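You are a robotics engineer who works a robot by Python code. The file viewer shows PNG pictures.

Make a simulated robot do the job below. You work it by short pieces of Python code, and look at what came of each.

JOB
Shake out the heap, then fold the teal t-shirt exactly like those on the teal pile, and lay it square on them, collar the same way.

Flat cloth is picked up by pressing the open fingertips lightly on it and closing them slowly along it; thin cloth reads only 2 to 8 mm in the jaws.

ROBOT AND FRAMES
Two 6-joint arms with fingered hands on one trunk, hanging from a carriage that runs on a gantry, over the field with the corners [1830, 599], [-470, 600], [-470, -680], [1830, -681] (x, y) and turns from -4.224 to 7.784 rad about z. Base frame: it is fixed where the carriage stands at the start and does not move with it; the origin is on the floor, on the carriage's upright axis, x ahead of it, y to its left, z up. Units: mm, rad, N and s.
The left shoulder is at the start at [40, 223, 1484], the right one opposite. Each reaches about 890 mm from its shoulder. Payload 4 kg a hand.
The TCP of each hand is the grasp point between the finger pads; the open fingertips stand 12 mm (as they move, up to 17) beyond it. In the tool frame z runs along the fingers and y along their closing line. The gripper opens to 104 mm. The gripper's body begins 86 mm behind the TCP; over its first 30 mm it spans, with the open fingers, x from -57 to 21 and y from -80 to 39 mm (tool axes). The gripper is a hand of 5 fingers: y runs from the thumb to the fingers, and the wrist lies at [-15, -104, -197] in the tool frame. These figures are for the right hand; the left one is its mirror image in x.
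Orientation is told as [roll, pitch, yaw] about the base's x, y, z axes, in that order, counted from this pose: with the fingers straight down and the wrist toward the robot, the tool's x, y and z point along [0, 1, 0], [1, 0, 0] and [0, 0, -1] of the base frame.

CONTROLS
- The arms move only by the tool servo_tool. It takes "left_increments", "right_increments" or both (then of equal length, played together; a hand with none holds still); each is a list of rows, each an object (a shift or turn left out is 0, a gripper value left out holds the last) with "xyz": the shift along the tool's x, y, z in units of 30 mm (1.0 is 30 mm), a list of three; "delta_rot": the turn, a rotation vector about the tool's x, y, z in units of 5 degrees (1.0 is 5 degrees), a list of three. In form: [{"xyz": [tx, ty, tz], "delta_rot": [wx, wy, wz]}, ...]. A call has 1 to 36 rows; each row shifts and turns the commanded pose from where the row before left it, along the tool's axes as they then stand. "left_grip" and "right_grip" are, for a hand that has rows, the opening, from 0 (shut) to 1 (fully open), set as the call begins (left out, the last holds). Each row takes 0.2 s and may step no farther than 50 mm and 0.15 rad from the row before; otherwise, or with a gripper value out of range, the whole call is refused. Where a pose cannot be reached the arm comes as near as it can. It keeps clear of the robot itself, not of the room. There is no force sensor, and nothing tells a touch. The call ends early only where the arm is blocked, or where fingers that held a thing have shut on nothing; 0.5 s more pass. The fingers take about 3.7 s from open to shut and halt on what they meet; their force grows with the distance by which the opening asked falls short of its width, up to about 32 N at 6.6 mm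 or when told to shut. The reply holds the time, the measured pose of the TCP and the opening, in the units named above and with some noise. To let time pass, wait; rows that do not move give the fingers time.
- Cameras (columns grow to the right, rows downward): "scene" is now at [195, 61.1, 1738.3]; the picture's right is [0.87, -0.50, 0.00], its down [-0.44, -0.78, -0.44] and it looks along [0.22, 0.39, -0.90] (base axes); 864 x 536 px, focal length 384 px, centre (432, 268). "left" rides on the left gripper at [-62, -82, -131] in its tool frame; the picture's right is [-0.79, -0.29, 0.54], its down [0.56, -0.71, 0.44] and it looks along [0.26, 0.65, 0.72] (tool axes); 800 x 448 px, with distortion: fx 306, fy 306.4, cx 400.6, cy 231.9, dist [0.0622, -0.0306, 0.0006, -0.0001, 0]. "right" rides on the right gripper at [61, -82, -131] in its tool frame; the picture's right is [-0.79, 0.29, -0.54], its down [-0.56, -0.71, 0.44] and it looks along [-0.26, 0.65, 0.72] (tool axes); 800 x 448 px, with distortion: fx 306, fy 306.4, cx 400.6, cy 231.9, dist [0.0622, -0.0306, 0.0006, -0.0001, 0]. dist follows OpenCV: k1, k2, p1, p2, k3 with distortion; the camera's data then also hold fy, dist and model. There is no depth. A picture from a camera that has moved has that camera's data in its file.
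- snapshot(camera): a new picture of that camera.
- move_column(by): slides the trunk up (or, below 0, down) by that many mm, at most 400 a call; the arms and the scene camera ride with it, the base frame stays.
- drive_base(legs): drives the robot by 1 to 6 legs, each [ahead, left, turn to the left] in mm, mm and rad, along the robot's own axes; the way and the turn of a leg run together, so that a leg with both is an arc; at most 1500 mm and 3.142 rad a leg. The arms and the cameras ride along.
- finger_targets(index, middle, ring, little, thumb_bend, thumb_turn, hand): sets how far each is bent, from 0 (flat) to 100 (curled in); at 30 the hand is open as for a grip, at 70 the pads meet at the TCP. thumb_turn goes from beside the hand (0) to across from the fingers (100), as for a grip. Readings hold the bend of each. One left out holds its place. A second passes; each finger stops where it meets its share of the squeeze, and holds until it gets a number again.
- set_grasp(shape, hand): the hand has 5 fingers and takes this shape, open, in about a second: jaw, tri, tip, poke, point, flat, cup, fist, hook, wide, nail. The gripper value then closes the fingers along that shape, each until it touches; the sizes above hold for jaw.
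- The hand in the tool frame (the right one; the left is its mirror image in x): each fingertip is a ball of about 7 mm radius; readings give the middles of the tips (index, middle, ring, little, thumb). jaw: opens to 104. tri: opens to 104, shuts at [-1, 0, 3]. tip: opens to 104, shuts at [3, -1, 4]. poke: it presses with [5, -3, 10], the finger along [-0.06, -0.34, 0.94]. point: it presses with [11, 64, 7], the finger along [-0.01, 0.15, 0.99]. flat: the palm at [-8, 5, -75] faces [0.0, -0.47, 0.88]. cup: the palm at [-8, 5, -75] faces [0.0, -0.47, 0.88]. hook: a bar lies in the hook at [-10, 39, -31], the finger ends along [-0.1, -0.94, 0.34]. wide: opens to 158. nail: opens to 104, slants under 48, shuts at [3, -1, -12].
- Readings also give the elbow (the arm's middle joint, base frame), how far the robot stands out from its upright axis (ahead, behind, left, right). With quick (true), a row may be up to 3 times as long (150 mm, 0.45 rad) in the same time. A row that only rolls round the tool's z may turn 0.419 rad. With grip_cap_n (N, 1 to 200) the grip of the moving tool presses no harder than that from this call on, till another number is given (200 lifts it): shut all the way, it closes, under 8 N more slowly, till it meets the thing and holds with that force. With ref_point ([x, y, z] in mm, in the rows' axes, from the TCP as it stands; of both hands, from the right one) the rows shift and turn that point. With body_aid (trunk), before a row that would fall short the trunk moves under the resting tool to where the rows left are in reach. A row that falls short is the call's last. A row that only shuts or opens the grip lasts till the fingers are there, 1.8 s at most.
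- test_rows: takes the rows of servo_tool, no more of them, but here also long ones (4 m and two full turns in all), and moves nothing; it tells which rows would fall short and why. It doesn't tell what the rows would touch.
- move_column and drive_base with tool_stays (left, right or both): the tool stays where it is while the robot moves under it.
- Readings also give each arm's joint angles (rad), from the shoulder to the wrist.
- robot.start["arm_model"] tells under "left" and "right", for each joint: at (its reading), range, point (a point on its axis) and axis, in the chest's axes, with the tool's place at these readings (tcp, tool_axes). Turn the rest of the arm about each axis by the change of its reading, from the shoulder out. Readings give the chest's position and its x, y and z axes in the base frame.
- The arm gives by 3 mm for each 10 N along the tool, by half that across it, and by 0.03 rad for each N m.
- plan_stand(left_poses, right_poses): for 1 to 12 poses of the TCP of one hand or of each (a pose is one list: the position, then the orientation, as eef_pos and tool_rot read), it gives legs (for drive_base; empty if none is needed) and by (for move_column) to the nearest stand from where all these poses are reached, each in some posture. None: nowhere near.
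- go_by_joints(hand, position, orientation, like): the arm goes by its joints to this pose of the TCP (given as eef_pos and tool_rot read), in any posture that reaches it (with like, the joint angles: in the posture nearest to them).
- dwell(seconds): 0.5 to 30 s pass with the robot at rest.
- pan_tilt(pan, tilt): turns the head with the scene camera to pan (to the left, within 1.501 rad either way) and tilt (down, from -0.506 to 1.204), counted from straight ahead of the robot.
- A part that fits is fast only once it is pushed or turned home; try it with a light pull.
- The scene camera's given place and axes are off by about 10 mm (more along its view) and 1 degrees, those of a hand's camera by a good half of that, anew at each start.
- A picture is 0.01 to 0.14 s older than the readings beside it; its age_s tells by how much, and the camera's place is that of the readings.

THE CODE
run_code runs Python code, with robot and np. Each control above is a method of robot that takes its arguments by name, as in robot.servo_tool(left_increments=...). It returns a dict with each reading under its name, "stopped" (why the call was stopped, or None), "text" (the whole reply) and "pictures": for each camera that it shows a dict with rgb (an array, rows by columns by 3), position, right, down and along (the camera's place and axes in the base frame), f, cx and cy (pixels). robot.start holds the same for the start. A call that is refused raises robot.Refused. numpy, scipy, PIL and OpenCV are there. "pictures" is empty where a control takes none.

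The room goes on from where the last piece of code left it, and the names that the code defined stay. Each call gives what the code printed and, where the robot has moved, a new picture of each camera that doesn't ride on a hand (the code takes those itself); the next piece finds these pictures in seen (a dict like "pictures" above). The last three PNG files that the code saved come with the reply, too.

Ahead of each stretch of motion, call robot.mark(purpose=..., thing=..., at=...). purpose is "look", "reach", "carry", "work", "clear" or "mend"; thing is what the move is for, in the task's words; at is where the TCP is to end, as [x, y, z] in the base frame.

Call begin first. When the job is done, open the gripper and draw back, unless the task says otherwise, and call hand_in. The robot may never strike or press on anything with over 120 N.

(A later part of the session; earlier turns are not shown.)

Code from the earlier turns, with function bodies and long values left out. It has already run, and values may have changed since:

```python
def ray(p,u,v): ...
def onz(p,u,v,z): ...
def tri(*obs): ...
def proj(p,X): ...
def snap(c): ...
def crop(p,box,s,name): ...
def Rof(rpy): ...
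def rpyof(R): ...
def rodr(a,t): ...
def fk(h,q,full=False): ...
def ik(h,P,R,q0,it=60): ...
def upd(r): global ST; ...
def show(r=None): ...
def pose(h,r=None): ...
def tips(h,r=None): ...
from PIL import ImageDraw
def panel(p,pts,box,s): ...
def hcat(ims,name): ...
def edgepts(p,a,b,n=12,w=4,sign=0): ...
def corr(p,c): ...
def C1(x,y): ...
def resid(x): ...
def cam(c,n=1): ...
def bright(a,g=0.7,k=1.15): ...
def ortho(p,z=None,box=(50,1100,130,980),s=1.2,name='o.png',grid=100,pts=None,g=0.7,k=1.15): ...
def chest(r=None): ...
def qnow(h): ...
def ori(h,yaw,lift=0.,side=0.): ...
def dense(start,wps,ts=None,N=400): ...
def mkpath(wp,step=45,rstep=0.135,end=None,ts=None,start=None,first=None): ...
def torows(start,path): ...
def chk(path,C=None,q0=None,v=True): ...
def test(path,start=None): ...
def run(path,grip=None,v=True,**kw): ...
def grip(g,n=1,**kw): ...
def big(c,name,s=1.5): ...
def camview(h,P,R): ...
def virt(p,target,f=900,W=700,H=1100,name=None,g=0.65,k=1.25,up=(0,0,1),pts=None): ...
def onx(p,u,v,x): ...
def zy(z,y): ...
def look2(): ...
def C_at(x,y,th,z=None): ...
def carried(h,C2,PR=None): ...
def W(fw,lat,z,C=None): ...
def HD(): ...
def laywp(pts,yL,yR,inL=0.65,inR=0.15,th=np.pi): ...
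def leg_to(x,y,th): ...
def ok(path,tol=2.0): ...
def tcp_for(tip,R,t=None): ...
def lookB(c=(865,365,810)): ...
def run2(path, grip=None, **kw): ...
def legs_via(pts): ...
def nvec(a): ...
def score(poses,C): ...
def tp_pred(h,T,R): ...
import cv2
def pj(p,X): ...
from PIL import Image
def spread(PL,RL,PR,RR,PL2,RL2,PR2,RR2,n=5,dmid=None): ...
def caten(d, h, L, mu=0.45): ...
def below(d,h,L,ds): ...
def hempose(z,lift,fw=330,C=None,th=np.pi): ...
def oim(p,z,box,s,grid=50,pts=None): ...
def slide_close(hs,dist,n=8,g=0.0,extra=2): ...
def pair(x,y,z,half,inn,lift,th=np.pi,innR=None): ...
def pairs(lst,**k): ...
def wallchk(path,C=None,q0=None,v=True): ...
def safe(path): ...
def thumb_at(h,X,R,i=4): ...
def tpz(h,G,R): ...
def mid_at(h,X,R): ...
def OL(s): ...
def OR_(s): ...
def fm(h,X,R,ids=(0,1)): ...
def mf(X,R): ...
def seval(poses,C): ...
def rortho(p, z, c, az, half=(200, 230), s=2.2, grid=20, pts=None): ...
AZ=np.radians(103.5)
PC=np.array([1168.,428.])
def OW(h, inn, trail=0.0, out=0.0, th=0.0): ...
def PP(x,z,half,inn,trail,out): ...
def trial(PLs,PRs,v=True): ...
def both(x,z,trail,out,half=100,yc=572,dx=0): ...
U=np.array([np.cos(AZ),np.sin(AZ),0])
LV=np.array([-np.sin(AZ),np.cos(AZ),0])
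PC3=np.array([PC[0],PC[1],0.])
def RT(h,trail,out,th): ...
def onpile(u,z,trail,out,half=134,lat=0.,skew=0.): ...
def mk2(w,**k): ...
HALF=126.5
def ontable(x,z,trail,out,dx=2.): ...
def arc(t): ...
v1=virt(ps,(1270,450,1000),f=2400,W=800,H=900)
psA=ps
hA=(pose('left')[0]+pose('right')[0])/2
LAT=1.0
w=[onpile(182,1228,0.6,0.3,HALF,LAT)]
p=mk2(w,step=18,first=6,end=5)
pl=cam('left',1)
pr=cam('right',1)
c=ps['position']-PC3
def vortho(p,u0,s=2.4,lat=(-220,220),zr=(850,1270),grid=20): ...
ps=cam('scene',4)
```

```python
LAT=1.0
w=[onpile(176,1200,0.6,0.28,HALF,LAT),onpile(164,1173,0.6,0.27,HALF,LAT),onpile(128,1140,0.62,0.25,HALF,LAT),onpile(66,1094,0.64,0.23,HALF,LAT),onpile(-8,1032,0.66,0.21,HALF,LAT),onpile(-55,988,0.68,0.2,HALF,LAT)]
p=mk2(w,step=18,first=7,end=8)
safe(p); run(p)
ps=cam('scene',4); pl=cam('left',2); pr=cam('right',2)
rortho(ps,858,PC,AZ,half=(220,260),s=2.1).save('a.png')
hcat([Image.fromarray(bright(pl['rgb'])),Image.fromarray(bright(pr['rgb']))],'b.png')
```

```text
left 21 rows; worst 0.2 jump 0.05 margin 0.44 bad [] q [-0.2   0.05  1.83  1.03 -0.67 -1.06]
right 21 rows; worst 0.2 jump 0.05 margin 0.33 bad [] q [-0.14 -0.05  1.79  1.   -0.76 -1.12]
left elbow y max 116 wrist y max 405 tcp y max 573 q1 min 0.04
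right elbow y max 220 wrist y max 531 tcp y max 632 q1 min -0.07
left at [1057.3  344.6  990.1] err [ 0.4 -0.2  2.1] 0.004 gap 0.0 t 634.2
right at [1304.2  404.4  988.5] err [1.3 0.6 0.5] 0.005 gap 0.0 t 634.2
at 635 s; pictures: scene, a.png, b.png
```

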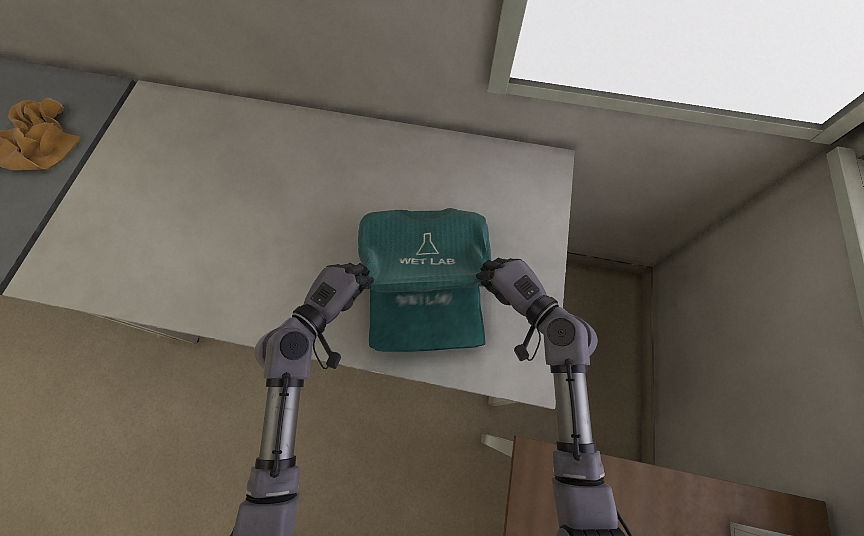

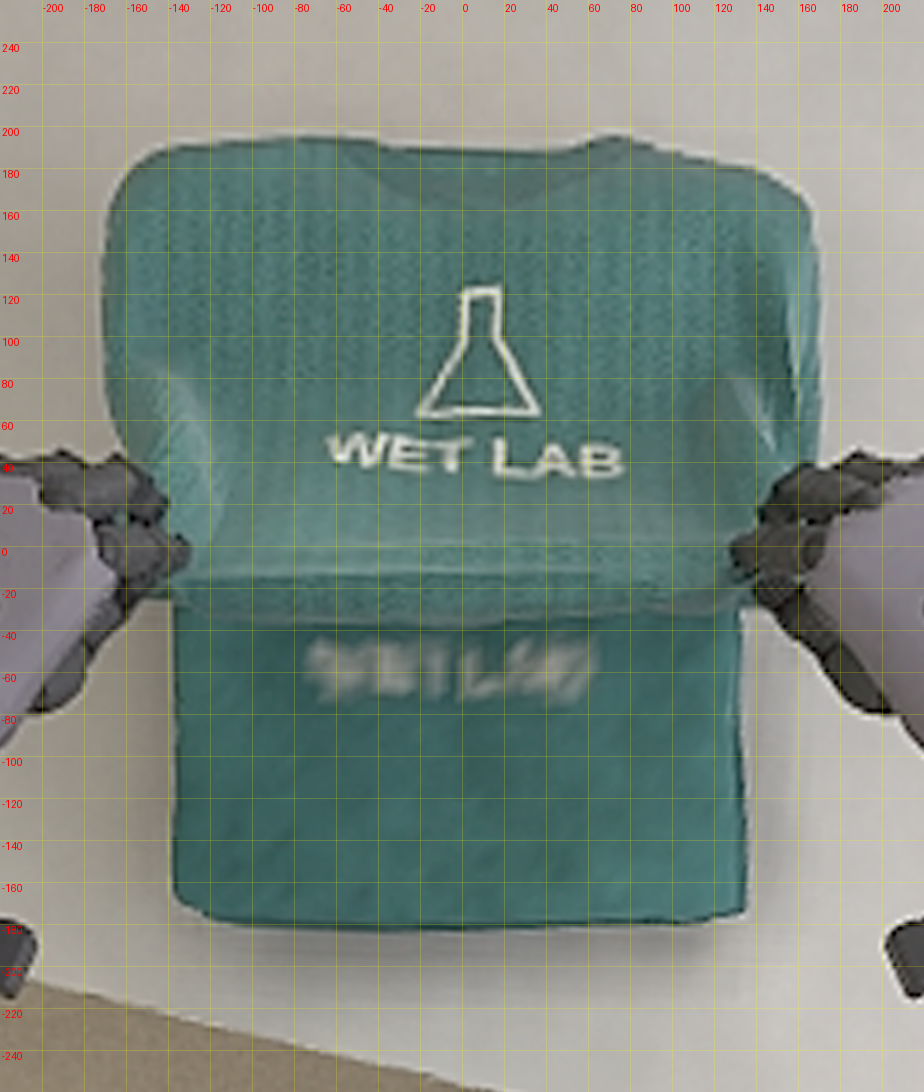

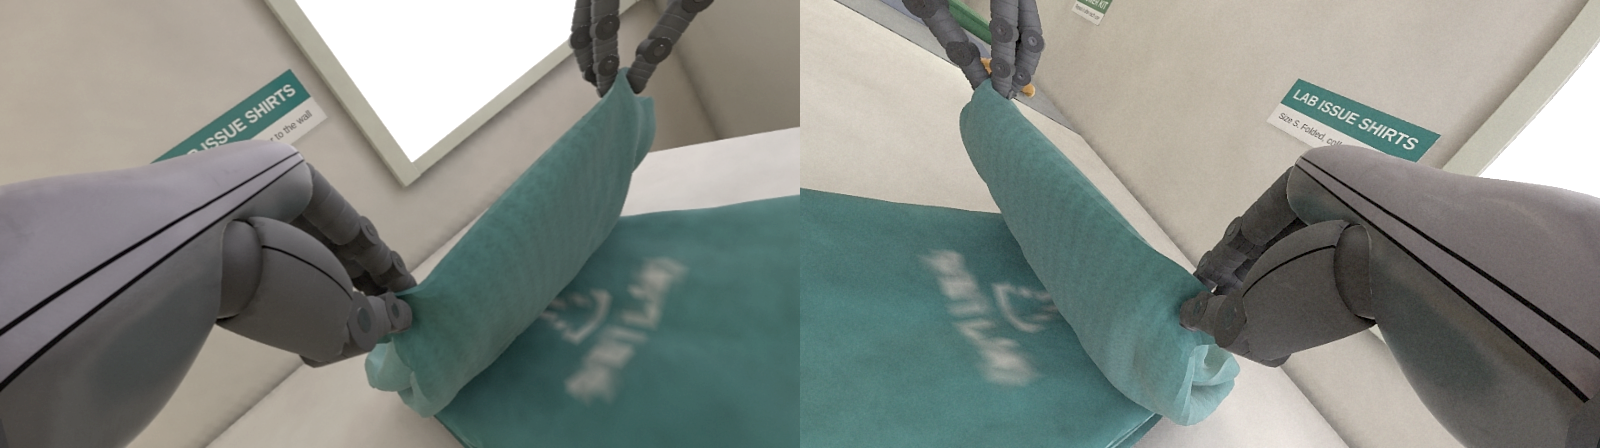

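```python
robot.mark(purpose='mend',thing='folded teal t-shirt',at=onpile(-45,1062,0.66,0.22,HALF,LAT)[0][0].round().tolist())
w=[onpile(-48,1025,0.67,0.21,HALF,LAT),onpile(-45,1062,0.66,0.22,HALF,LAT)]
p=mk2(w,step=16,first=8,end=8)
safe(p); run(p)
ps=cam('scene',4); pl=cam('left',2); pr=cam('right',2)
rortho(ps,862,PC,AZ,half=(220,260),s=2.1).save('a.png')
hcat([Image.fromarray(bright(pl['rgb'])),Image.fromarray(bright(pr['rgb']))],'b.png')
```

```text
left 6 rows; worst 0.2 jump 0.05 margin 0.44 bad [] q [-0.17  0.04  2.03  0.85 -0.82 -0.79]
right 6 rows; worst 0.2 jump 0.05 margin 0.32 bad [] q [-0.11 -0.08  1.98  0.82 -0.92 -0.88]
left elbow y max -128 wrist y max 177 tcp y max 354 q1 min 0.04
right elbow y max -22 wrist y max 298 tcp y max 414 q1 min -0.08
left at [1054.6  354.2 1062.2] err [ 0.1 -0.3  0.2] 0.004 gap 0.0 t 636.3
right at [1299.8  413.6 1062.5] err [-0.7  0.1  0.5] 0.005 gap 0.0 t 636.3
at 637 s; pictures: scene, a.png, b.png
```

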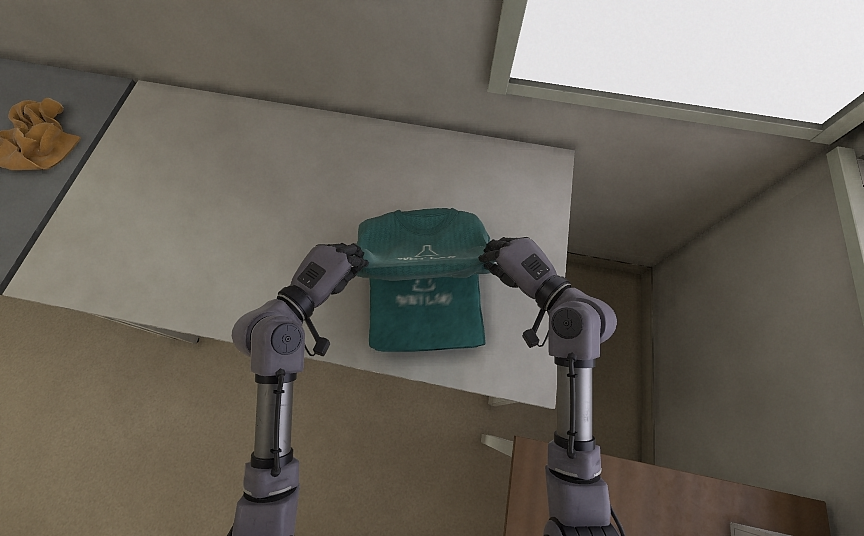

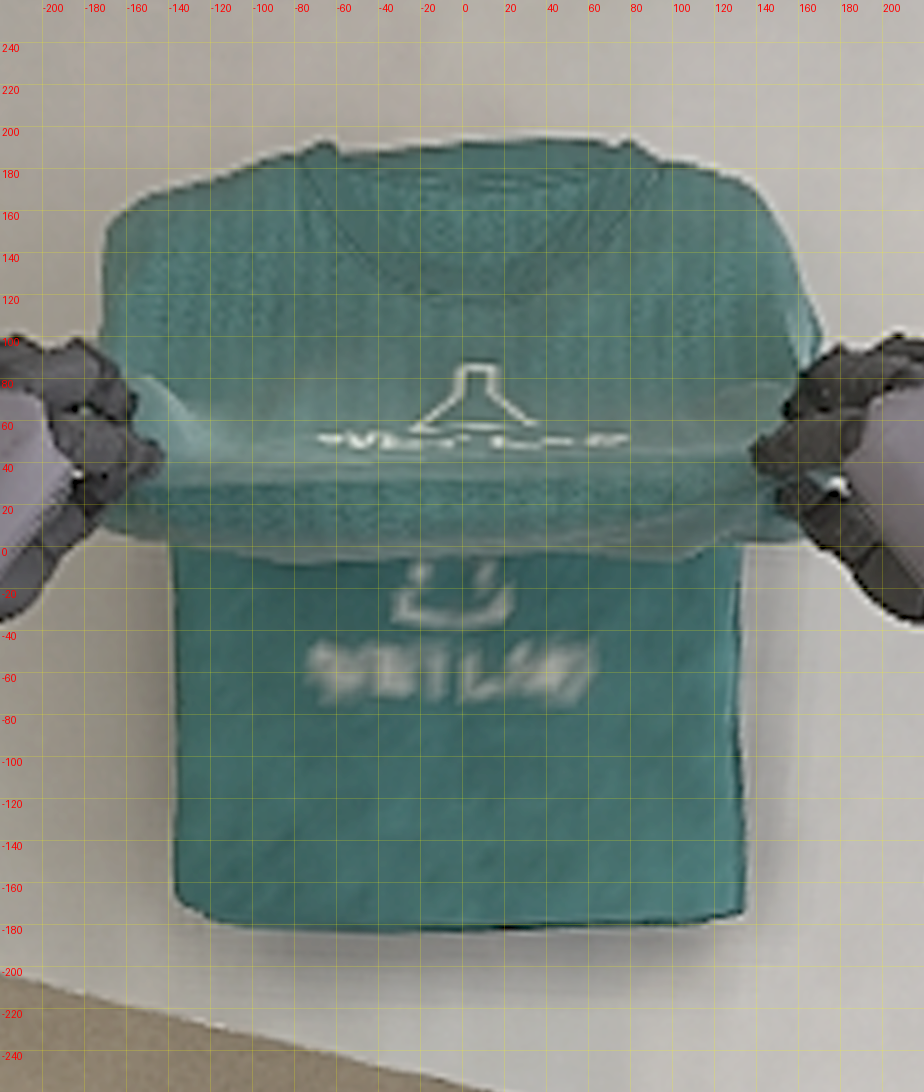

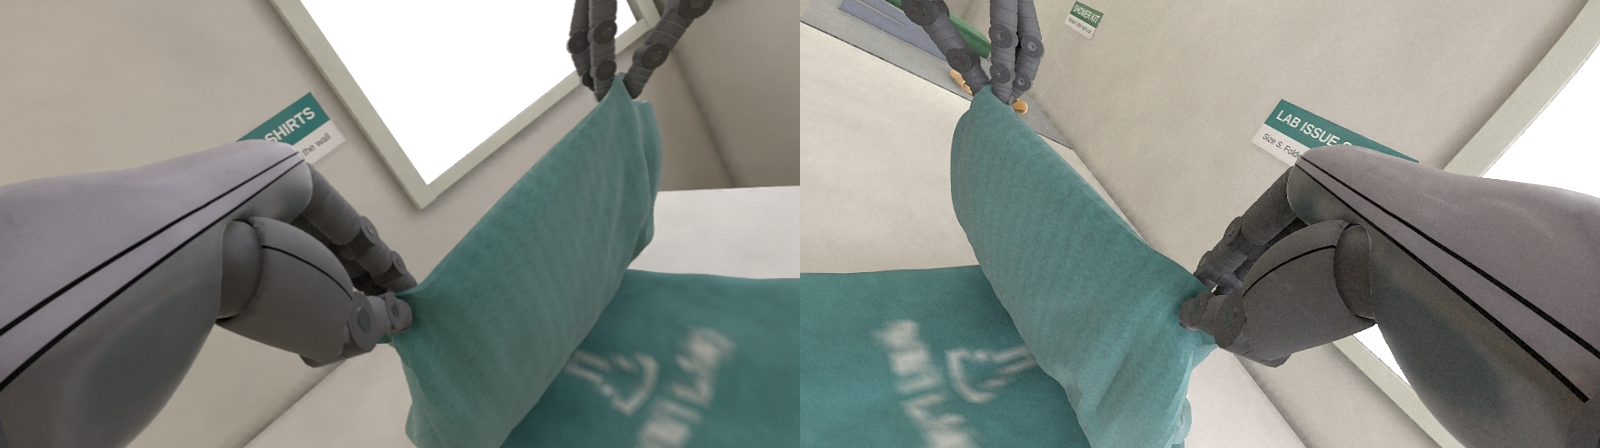

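```python
robot.mark(purpose='carry',thing='folded teal t-shirt',at=onpile(-172,876,0.75,0.15,HALF,LAT)[0][0].round().tolist())
w=[onpile(-70,1062,0.66,0.22,HALF,1.5),onpile(-102,1027,0.68,0.21,HALF,1.5),onpile(-127,988,0.7,0.2,HALF,1.5),onpile(-154,926,0.73,0.17,HALF,1.5),onpile(-165,890,0.75,0.15,HALF,1.5)]
p=mk2(w,step=18,first=8,end=8)
safe(p); run(p)
ps=cam('scene',4); pl=cam('left',2); pr=cam('right',2)
rortho(ps,865,PC,AZ,half=(220,260),s=2.1).save('a.png')
hcat([Image.fromarray(bright(pl['rgb'])),Image.fromarray(bright(pr['rgb']))],'b.png')
for h in ['left','right']:
    T=tips(h)-PC3; print(h,np.c_[T@U,-T@LV,T[:,2]].round(0).tolist())
```

```text
left 14 rows; worst 0.1 jump 0.13 margin 0.41 bad [] q [-0.41  0.11  1.67  1.71 -0.5  -1.83]
right 14 rows; worst 0.1 jump 0.11 margin 0.32 bad [] q [-0.37  0.03  1.64  1.57 -0.58 -1.79]
left elbow y max -138 wrist y max 167 tcp y max 344 q1 min 0.04
right elbow y max -32 wrist y max 288 tcp y max 404 q1 min -0.08
left at [1081.8  237.8  889.5] err [-0.3  0.1 -0.5] 0.003 gap 0.0 t 640.1
right at [1328.7  296.4  890.6] err [ 0.6 -0.3  0.6] 0.002 gap 0.0 t 640.1
left [[-161.0, -118.0, 890.0], [-151.0, -131.0, 891.0], [-150.0, -149.0, 891.0], [-147.0, -167.0, 902.0], [-167.0, -133.0, 883.0]]
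right [[-162.0, 115.0, 892.0], [-154.0, 130.0, 889.0], [-150.0, 147.0, 893.0], [-148.0, 165.0, 903.0], [-172.0, 126.0, 883.0]]
at 640 s; pictures: scene, a.png, b.png
```

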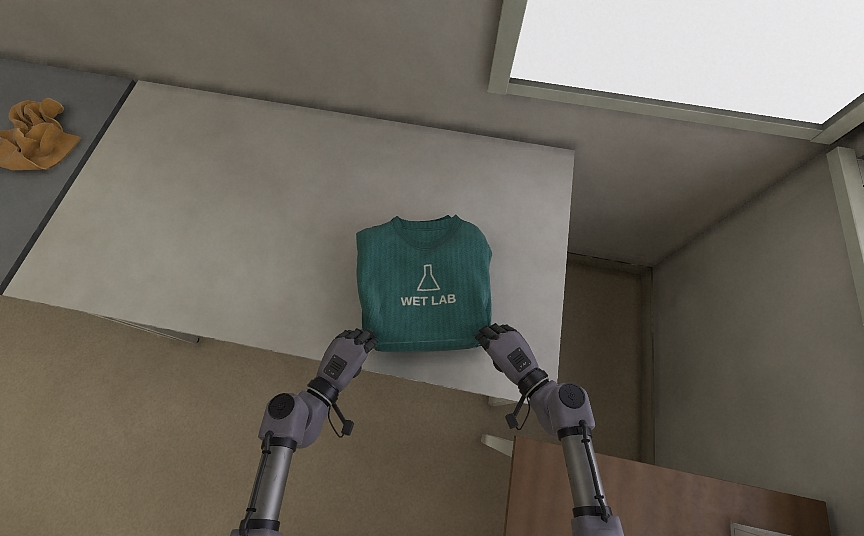

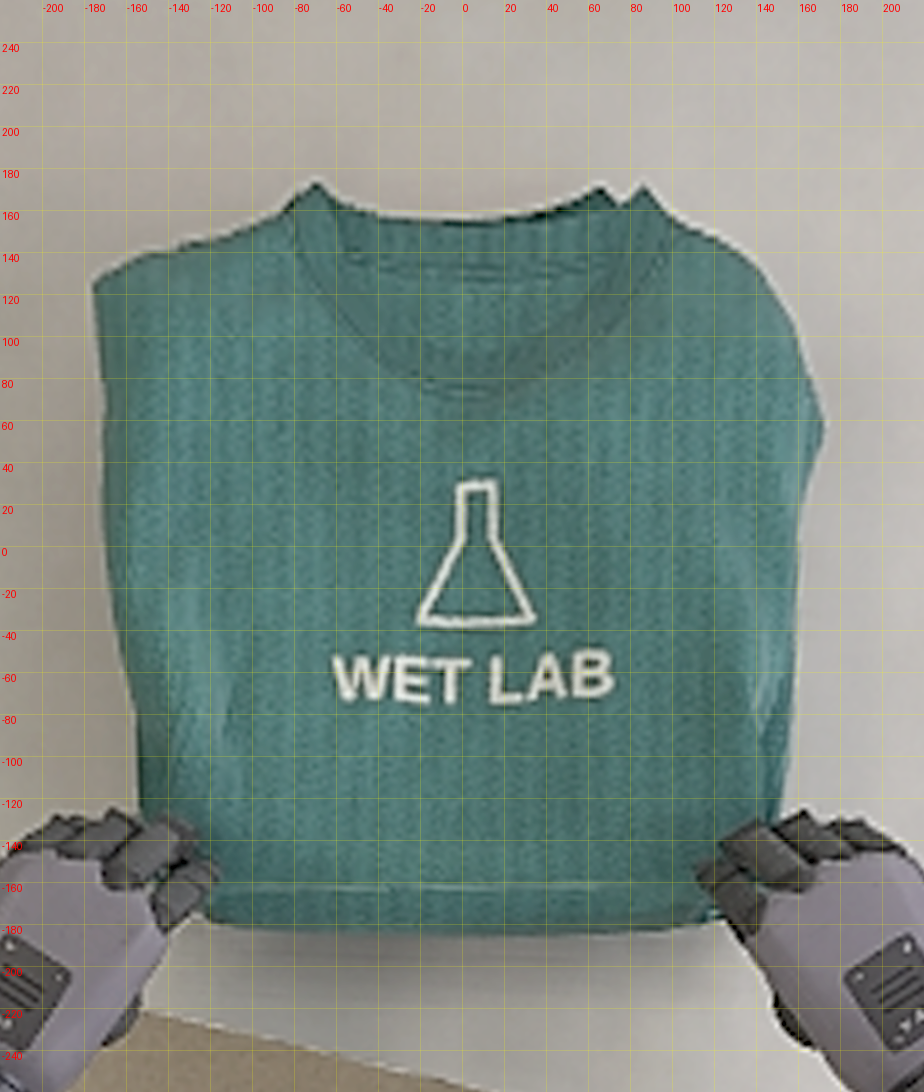

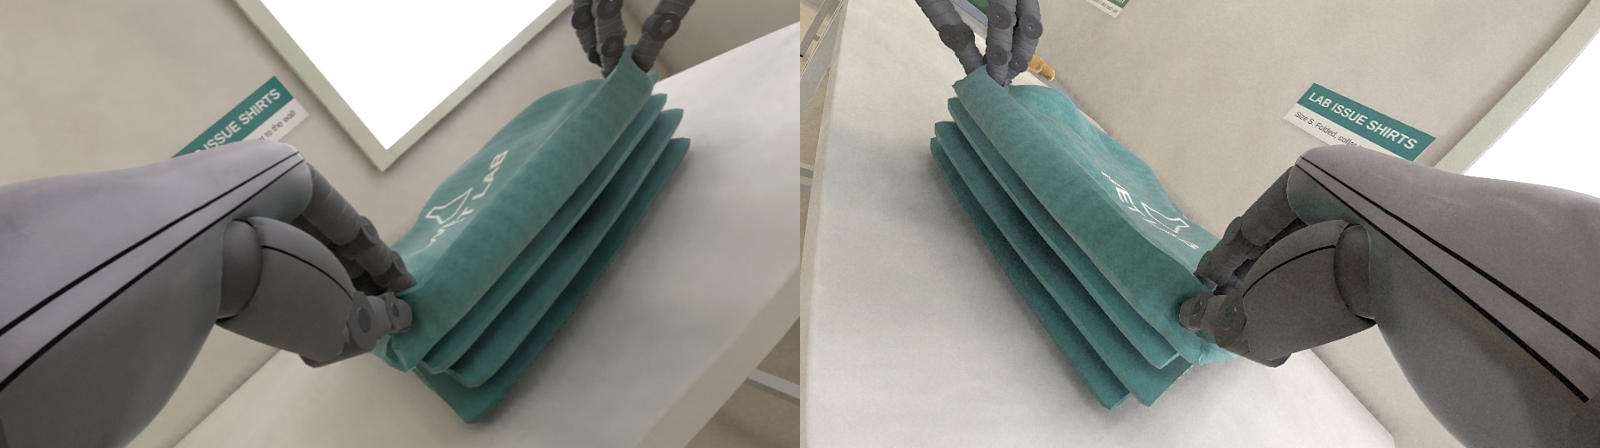

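```python
w=[onpile(-169,884,0.75,0.15,HALF+1,1.5)]
p=mk2(w,step=8); safe(p); run(p)
robot.mark(purpose='clear',thing='folded teal t-shirt',at=onpile(-215,960,0.55,0.15,160,1.5)[0][0].round().tolist())
w=[onpile(-170,886,0.75,0.15,HALF+1,1.5),onpile(-176,891,0.75,0.15,HALF+3,1.5),onpile(-189,901,0.75,0.15,HALF+7,1.5),onpile(-206,917,0.73,0.15,HALF+12,1.5),onpile(-218,940,0.66,0.15,HALF+22,1.5),onpile(-215,965,0.55,0.15,HALF+38,1.5)]
p={'left':[a for a,b in w],'right':[b for a,b in w]}
safe(p); run2(p,grip={'left':0.3,'right':0.3})
ps=cam('scene',4); pl=cam('left',3); pr=cam('right',3)
rortho(ps,870,PC,AZ,half=(220,240),s=2.2).save('a.png')
hcat([Image.fromarray(bright(pl['rgb'])),Image.fromarray(bright(pr['rgb']))],'b.png')
```

```text
left 1 rows; worst 0.0 jump 0.04 margin 0.52 bad [] q [-0.41  0.12  1.64  1.77 -0.51 -1.88]
right 1 rows; worst 0.0 jump 0.05 margin 0.44 bad [] q [-0.37  0.04  1.62  1.62 -0.58 -1.83]
left elbow y max -211 wrist y max 45 tcp y max 234 q1 min 0.12
right elbow y max -99 wrist y max 161 tcp y max 293 q1 min 0.04
left at [1081.6  234.9  885. ] err [-0.4  1.3  1. ] 0.005 gap 0.0 t 640.9
right at [1329.6  294.   884.1] err [-0.4  0.9  0.1] 0.001 gap 0.0 t 640.9
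left 6 rows; worst 0.1 jump 0.39 margin 0.41 bad [] q [-0.63  0.16  2.1   1.05 -0.57 -1.01]
right 6 rows; worst 0.1 jump 0.34 margin 0.43 bad [] q [-0.57  0.07  2.08  1.01 -0.7  -1.06]
left elbow y max -213 wrist y max 44 tcp y max 233 q1 min 0.12
right elbow y max -101 wrist y max 160 tcp y max 292 q1 min 0.04
left at [1057.   178.9  964.4] err [ 0.2 -1.3 -0.6] 0.01 gap 32.2 t 642.8
right at [1377.3  255.8  964.4] err [ 0.6 -1.2 -0.6] 0.008 gap 31.9 t 642.8
at 643 s; pictures: scene, a.png, b.png
```

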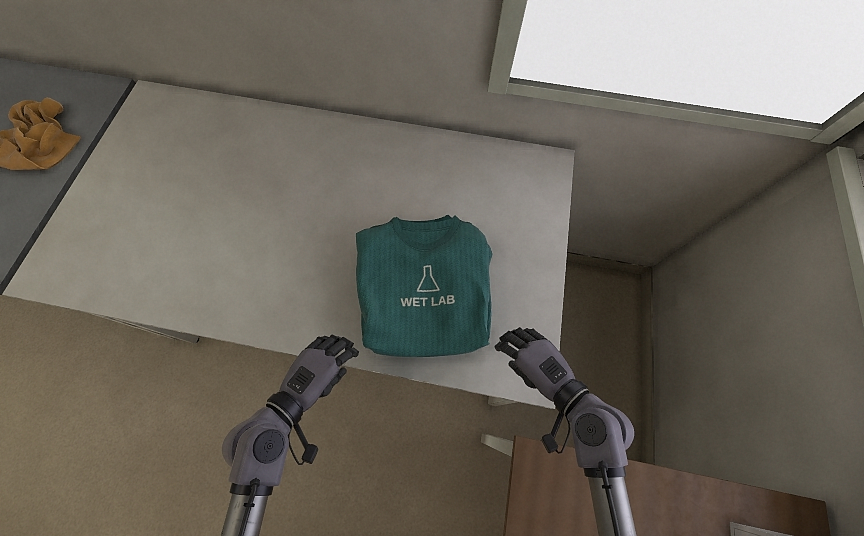

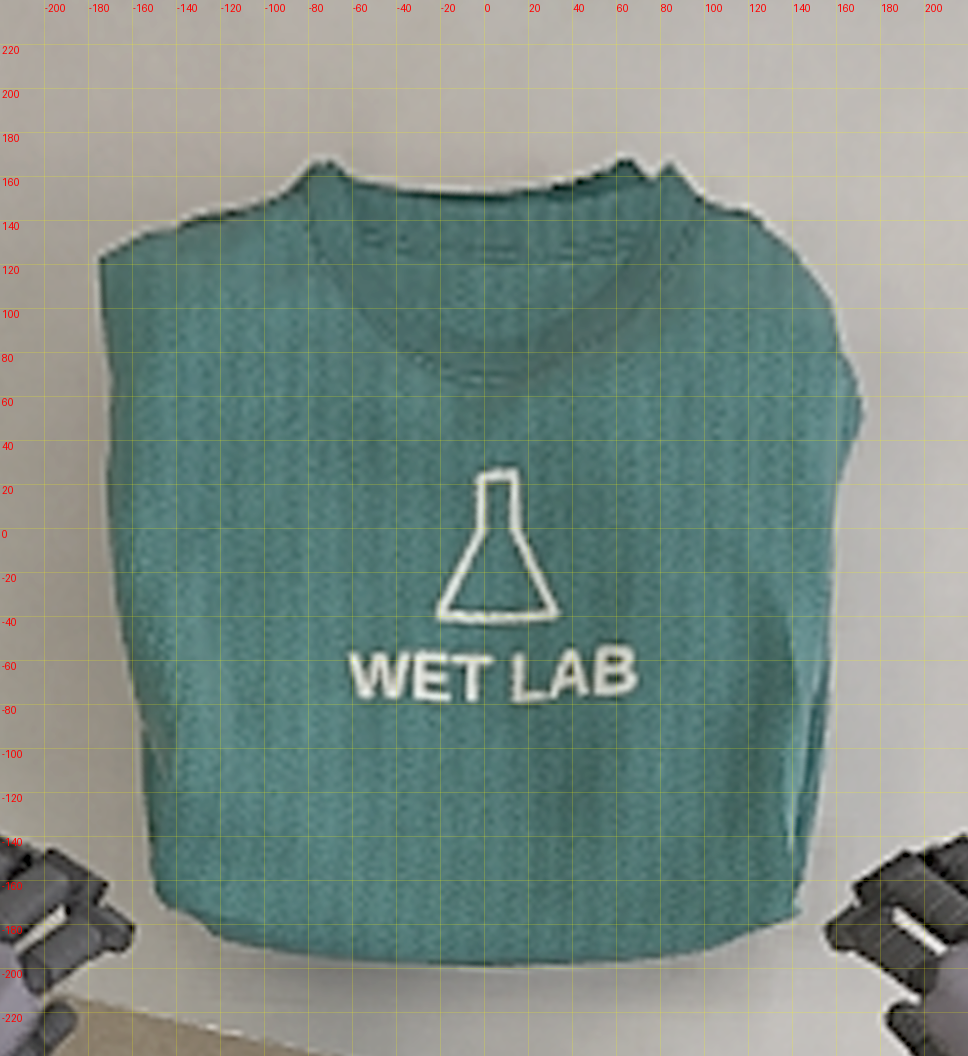

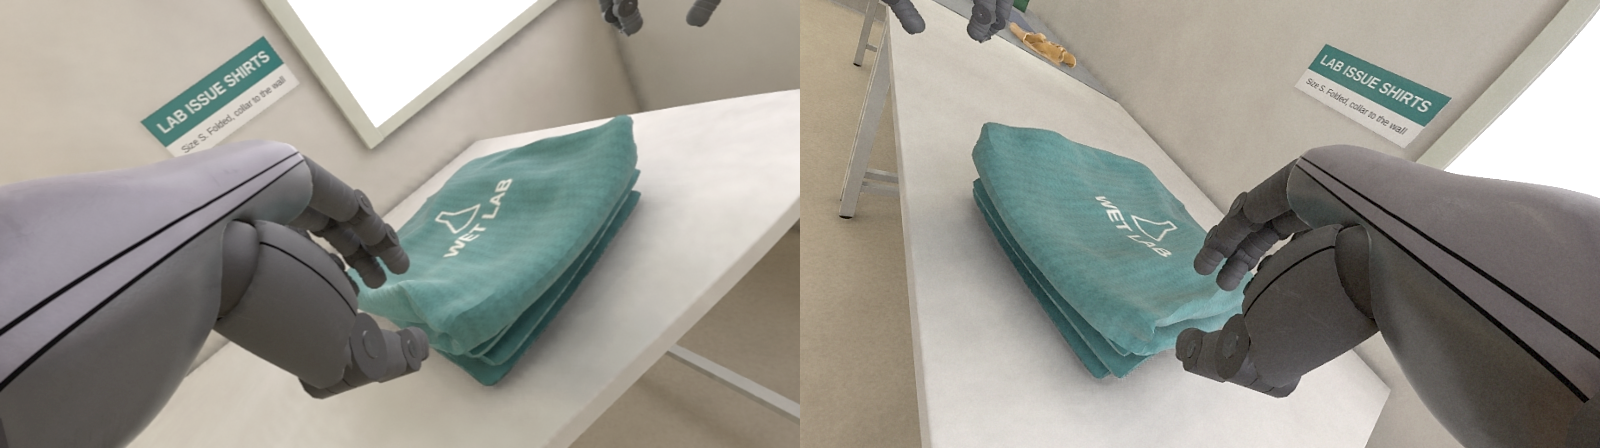

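```python
V0={'ps':ps,'pl':pl,'pr':pr}
B2=PC3+U*(-300)
legs=legs_via([(B2[0],B2[1],AZ)]); print(np.round(legs,2))
assert abs(legs[0][0])<300 and abs(legs[0][1])<60 and abs(legs[0][2])<0.1
robot.mark(purpose='mend',thing='sides of the folded teal t-shirt',at=(PC3+U*105+LV*140+[0,0,885]).round().tolist())
r=upd(robot.drive_base(legs=legs)); print(r.get('stopped')); show()
ps=cam('scene',4); pl=cam('left',3); pr=cam('right',3); V1={'ps':ps,'pl':pl,'pr':pr}
rortho(ps,870,PC,AZ,half=(220,240),s=2.2).save('a.png')
hcat([Image.fromarray(bright(pl['rgb'])),Image.fromarray(bright(pr['rgb']))],'b.png')
```

```text
[[235.2    6.89   0.04]]
None
time_s 644.7; left_eef_pos [992.2, 392.3, 964.0]; left_tool_rot [-0.049, -0.494, 1.269]; left_finger_gap 32.2; right_eef_pos [1309.3, 479.8, 964.5]; right_tool_rot [0.049, -0.497, 2.416]; right_finger_gap 31.9; robot x, y, heading [1239.1, 131.7, 1.808]; chest position [1239.9, 129.1, 1491.3]; trunk travel left (down, up) [-664.0, 136.0];
at 645 s; pictures: scene, a.png, b.png
```

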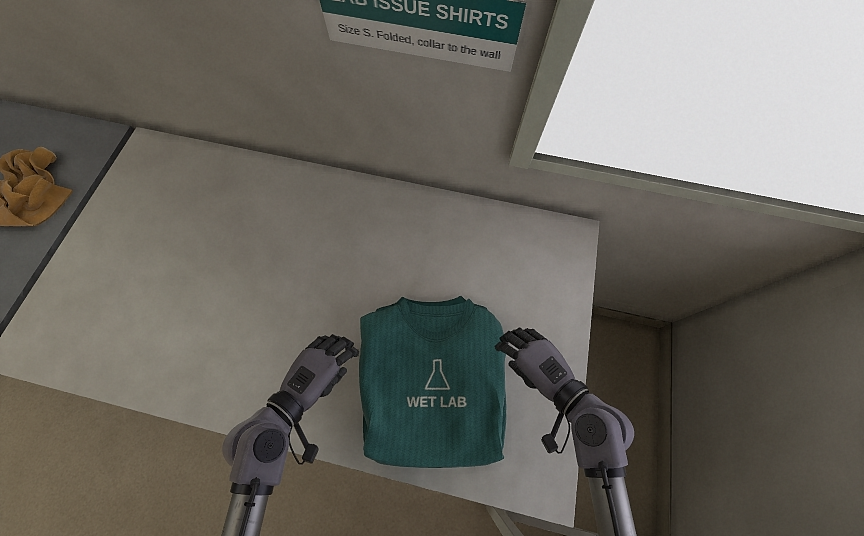

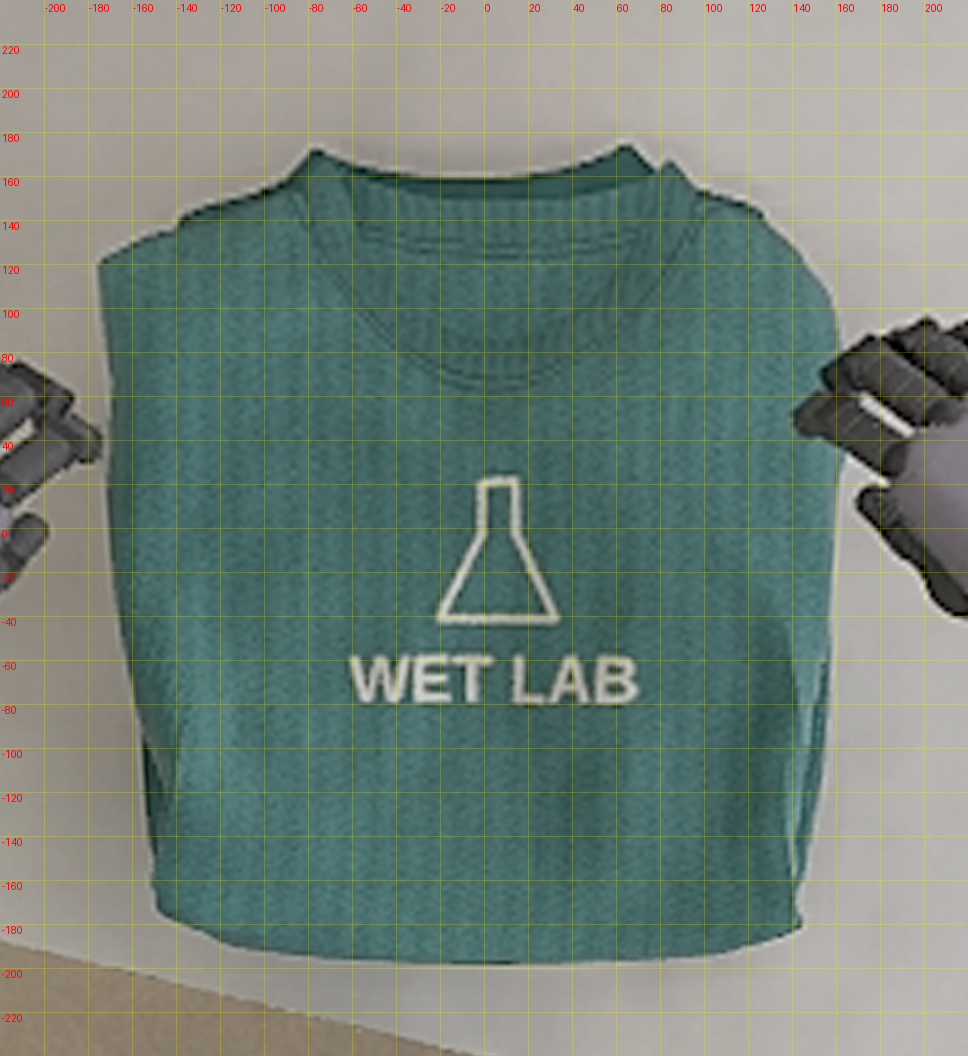

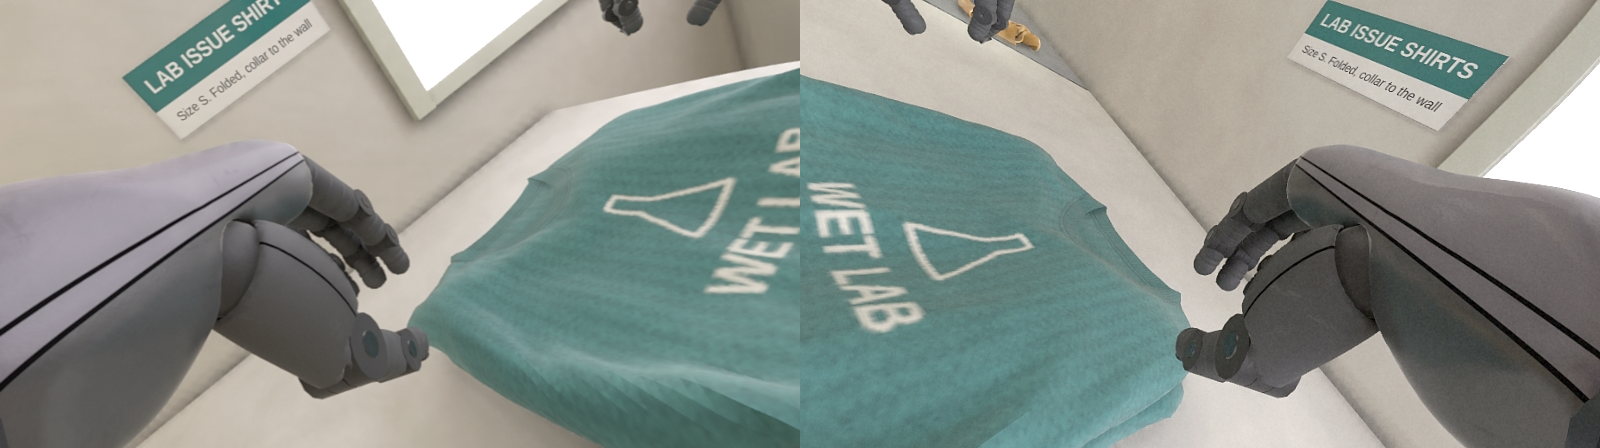

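```python
def pf(X): 
    v=X-PC3; return np.array([v@U,-(v@LV),X[2]]).round(1)
def FP(u,r,z): return PC3+U*u-LV*r+np.array([0,0,z])
for nm,a,b in [('flask top L',(606,210),(224,236)),('flask top R',(612,198),(230,248)),('flask bot L',(698,236),(107,224)),('flask bot R',(733,179),(139,278)),('collar tip L',(452,259),(305,206))]:
    X,e=tri((pl,*a),(pr,*b)); print(nm,pf(X),np.round(e,1))
def sweep(views,box,zs,s=1.5,win=21,sig=(0.8,5)):
    a=np.arange(box[2],box[3],1/s); b=np.arange(box[1],box[0],-1/s); A,B_=np.meshgrid(a,b)
    base=PC3+B_.ravel()[:,None]*U-A.ravel()[:,None]*LV
    G=[v['rgb'].astype(np.float32).mean(2) for v in views]; S=[]
    for z in zs:
        Wd=base+np.array([0,0,z]); I=[]
        for v,g in zip(views,G):
            uv=proj(v,Wd).astype(np.float32); im=cv2.remap(g,uv[:,0].reshape(A.shape),uv[:,1].reshape(A.shape),cv2.INTER_LINEAR)
            im=np.log(im+5); d=cv2.GaussianBlur(im,(0,0),sig[0]*s)-cv2.GaussianBlur(im,(0,0),sig[1]*s)
            I.append(d/np.sqrt(cv2.blur(d*d,(int(win*s),)*2)+1e-7))
        S.append(np.mean([cv2.blur(I[i]*I[j],(int(win*s),)*2) for i in range(len(I)) for j in range(i)],0))
    S=np.array(S); return np.array(zs)[S.argmax(0)],S.max(0),a,b
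zs=np.arange(845,915,1.5)
Z,Cc,a_,b_=sweep([pl,pr,ps],(-120,170,-180,180),zs,win=31,sig=(1.5,7))
for u in range(140,-110,-30):
    i=np.argmin(abs(b_-u)); print(u,' '.join('%3d(%.1f)'%(Z[i,np.argmin(abs(a_-r_))],Cc[i,np.argmin(abs(a_-r_))]) for r_ in range(-150,151,30)))
```

```text
flask top L [ 21.7  -0.4 877.4] [2.3 2.3]
flask top R [ 21.7  12.9 878. ] [0.5 0.5]
flask bot L [-41.3 -20.8 873.3] [1.3 1.3]
flask bot R [-41.8  31.4 876.5] [1.7 1.7]
collar tip L [170.4 -71.9 860.3] [2.3 2.3]
140 870(0.3) 860(0.2) 861(0.2) 864(0.2) 912(0.2) 872(0.2) 873(0.4) 867(0.4) 857(0.1) 858(0.2) 912(0.3)
110 909(0.2) 896(0.2) 863(0.3) 870(0.3) 860(0.3) 863(0.4) 893(0.2) 854(0.3) 899(0.1) 858(0.1) 909(0.3)
80 887(0.3) 891(0.2) 882(0.2) 867(0.2) 872(0.5) 876(0.2) 875(0.2) 881(0.2) 875(0.2) 869(0.4) 846(0.3)
50 902(0.3) 887(0.4) 855(0.4) 858(0.3) 878(0.3) 878(0.2) 888(0.4) 893(0.4) 875(0.5) 869(0.5) 908(0.2)
20 890(0.6) 878(0.4) 875(0.4) 873(0.5) 846(0.2) 878(0.6) 845(0.2) 893(0.5) 891(0.4) 888(0.4) 890(0.4)
-10 890(0.5) 878(0.3) 876(0.6) 872(0.6) 872(0.3) 875(1.0) 875(0.5) 860(0.3) 893(0.7) 891(0.3) 890(0.3)
-40 891(0.3) 885(0.4) 876(0.6) 872(0.4) 873(0.6) 872(0.7) 875(0.7) 888(0.2) 891(0.4) 891(0.2) 914(0.1)
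-70 867(0.2) 885(0.2) 846(0.1) 873(0.3) 873(0.4) 869(0.3) 852(0.1) 887(0.3) 891(0.1) 872(0.1) 882(0.0)
-100 884(0.1) 893(0.1) 845(-0.0) 845(-0.0) 855(0.1) 845(0.0) 845(-0.0) 897(0.0) 869(0.1) 894(0.1) 882(-0.0)
at 645 s; pictures: none, as the robot has not moved
```

```python
def OS(h,inn=1.5,lift=0.,side=0.):
    sg=1 if h=='left' else -1
    return ori(h,AZ-sg*inn,lift,sg*side)
wl=[(FP(60,-160,950),OS('left',1.1,0.2,0.15)),(FP(98,-143,928),OS('left',1.5))]
wr=[(FP(55,150,950),OS('right',1.1,0.2,0.15)),(FP(85,138,935),OS('right',1.5))]
p=mkpath({'left':wl,'right':wr},step=30,end=16)
safe(p); run(p,grip={'left':0.27,'right':0.27})
ps=cam('scene',4); pl=cam('left',4); pr=cam('right',4); V2={'ps':ps,'pl':pl,'pr':pr}
hcat([Image.fromarray(bright(pl['rgb'])),Image.fromarray(bright(pr['rgb']))],'a.png')
print([pf(t).tolist() for t in tips('left')],pf(pl['position']),pf(pr['position']))
for views,box in [([pl,V1['pl']],(0,150,-185,-60)),([pr,V1['pr']],(0,150,60,185))]:
    Z,Cc,a_,b_=sweep(views,box,zs,s=2,win=21,sig=(1.2,5))
    rr=list(range(box[2]+15,box[3]-5,15)); print(rr)
    for u in range(130,0,-15):
        i=np.argmin(abs(b_-u)); print(u,' '.join('%3d(%.1f)'%(Z[i,np.argmin(abs(a_-r_))],Cc[i,np.argmin(abs(a_-r_))]) for r_ in rr))
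```

```text
left 9 rows; worst 0.0 jump 0.13 margin 0.33 bad [] q [ 0.08 -0.07  1.62  0.58 -1.64 -1.44]
right 9 rows; worst 0.0 jump 0.12 margin 0.31 bad [] q [ 0.04 -0.09  1.69  0.56 -1.66 -1.43]
left elbow y max 178 wrist y max 473 tcp y max 490 q1 min -0.07
right elbow y max 257 wrist y max 575 tcp y max 543 q1 min -0.09
left at [1005.7  489.7  928.1] err [-0.4 -0.2  0.1] 0.005 gap 27.6 t 647.5
right at [1282.7  542.8  935. ] err [ 0.4 -0.1  0. ] 0.006 gap 27.9 t 647.5
[[93.4, -121.4, 924.5], [109.1, -123.2, 924.2], [126.8, -124.8, 928.0], [147.8, -124.1, 940.0], [96.2, -166.0, 924.6]] [  29.2 -219.4 1057.3] [  14.7  212.1 1067.9]
[-170, -155, -140, -125, -110, -95, -80]
130 902(0.7) 873(0.4) 872(0.5) 912(0.3) 845(0.2) 864(0.4) 909(0.1)
115 906(0.5) 876(0.3) 890(0.4) 854(0.3) 852(0.5) 891(0.3) 912(0.1)
100 845(0.4) 845(0.4) 893(0.5) 845(0.4) 881(0.4) 882(0.5) 873(0.4)
85 845(0.7) 849(0.8) 848(0.5) 878(0.6) 870(0.3) 884(0.5) 878(0.5)
70 855(0.8) 852(0.8) 893(0.7) 876(0.8) 878(0.7) 872(0.5) 879(0.5)
55 861(0.9) 851(0.9) 851(0.7) 878(0.9) 876(0.6) 875(0.8) 873(1.0)
40 848(0.8) 854(0.9) 858(0.8) 876(0.8) 864(0.5) 863(0.8) 860(0.7)
25 861(0.9) 858(0.9) 882(0.7) 879(0.9) 864(0.7) 861(0.8) 866(0.8)
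10 864(0.9) 860(1.0) 879(0.9) 878(0.7) 863(0.8) 855(0.8) 873(0.7)
[75, 90, 105, 120, 135, 150, 165]
130 882(0.3) 866(0.3) 884(0.2) 908(0.3) 849(0.3) 870(0.4) 882(0.1)
115 863(0.4) 869(0.4) 876(0.2) 909(0.2) 866(0.2) 872(0.4) 912(0.2)
100 866(0.4) 870(0.5) 879(0.4) 846(0.3) 846(0.3) 909(0.2) 914(0.4)
85 887(0.3) 870(0.6) 884(0.6) 882(0.3) 855(0.1) 863(0.2) 858(0.5)
70 887(0.4) 891(0.4) 888(0.6) 890(0.4) 896(0.3) 897(0.2) 860(0.3)
55 893(0.8) 891(0.6) 891(0.6) 890(0.7) 890(0.4) 875(0.2) 861(0.5)
40 894(0.9) 897(0.8) 903(0.8) 891(0.9) 890(0.8) 893(0.5) 876(0.8)
25 894(0.8) 893(0.8) 891(0.8) 896(0.8) 903(1.0) 902(0.8) 893(0.8)
10 885(0.7) 893(0.8) 885(0.8) 911(0.8) 902(1.0) 903(0.9) 902(0.9)
at 648 s; pictures: scene, a.png
```

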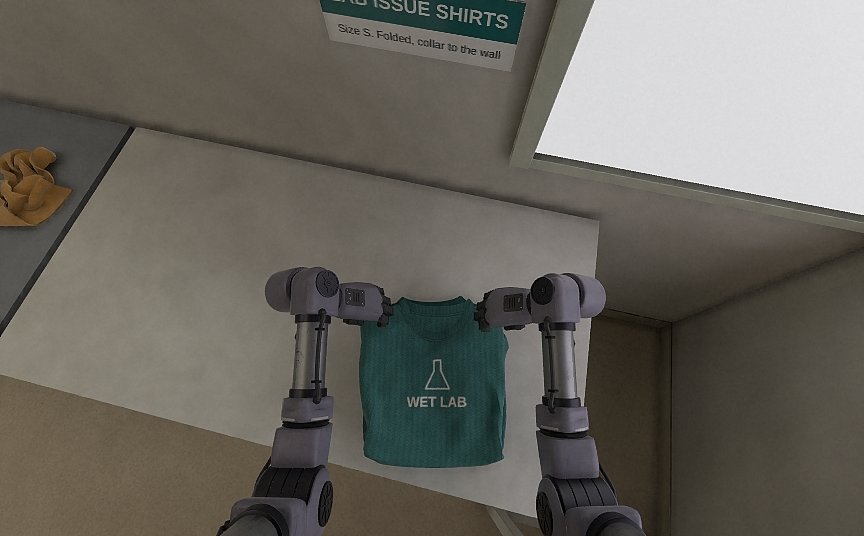

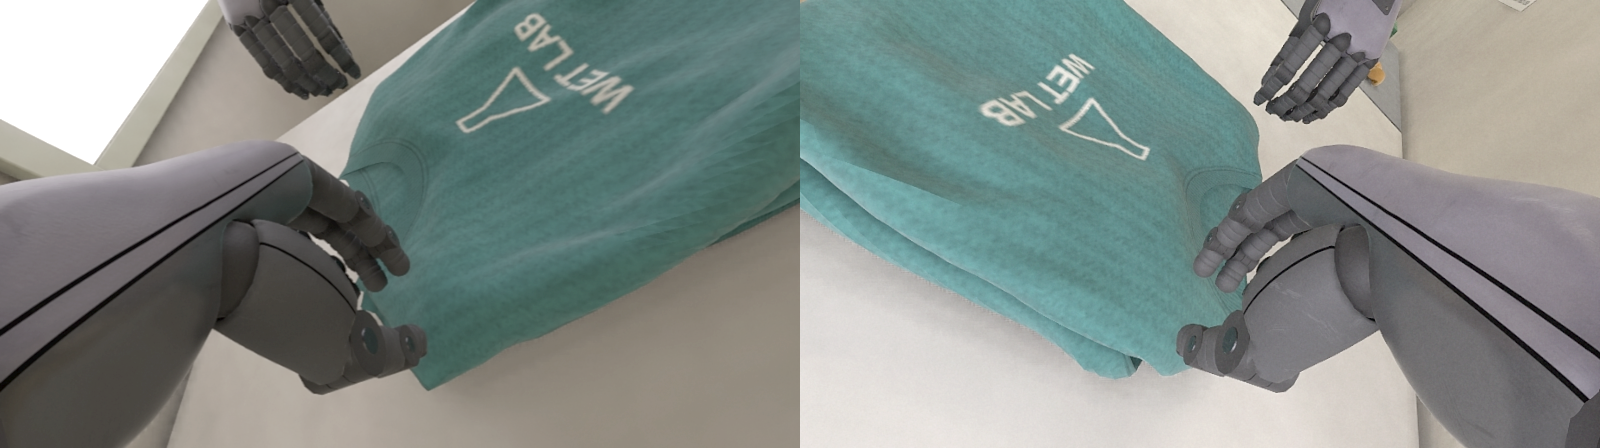

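```python
vl=virt(pl,FP(30,-160,865),f=480,W=1000,H=560,g=0.75,k=1.1); vr=virt(pr,FP(10,155,865),f=480,W=1000,H=560,g=0.75,k=1.1)
o=Image.new('RGB',(1000,1120)); o.paste(vl['im'],(0,0)); o.paste(vr['im'],(0,560)); o.save('a.png')
hcat([rortho(pl,868,PC-LV[:2]*(-130),AZ,half=(80,200),s=2.6),rortho(pr,868,PC-LV[:2]*130,AZ,half=(80,200),s=2.6),rortho(V1['ps'],868,PC-LV[:2]*130,AZ,half=(80,200),s=2.6)],'b.png')
```

```text
at 648 s; pictures: a.png, b.png
```

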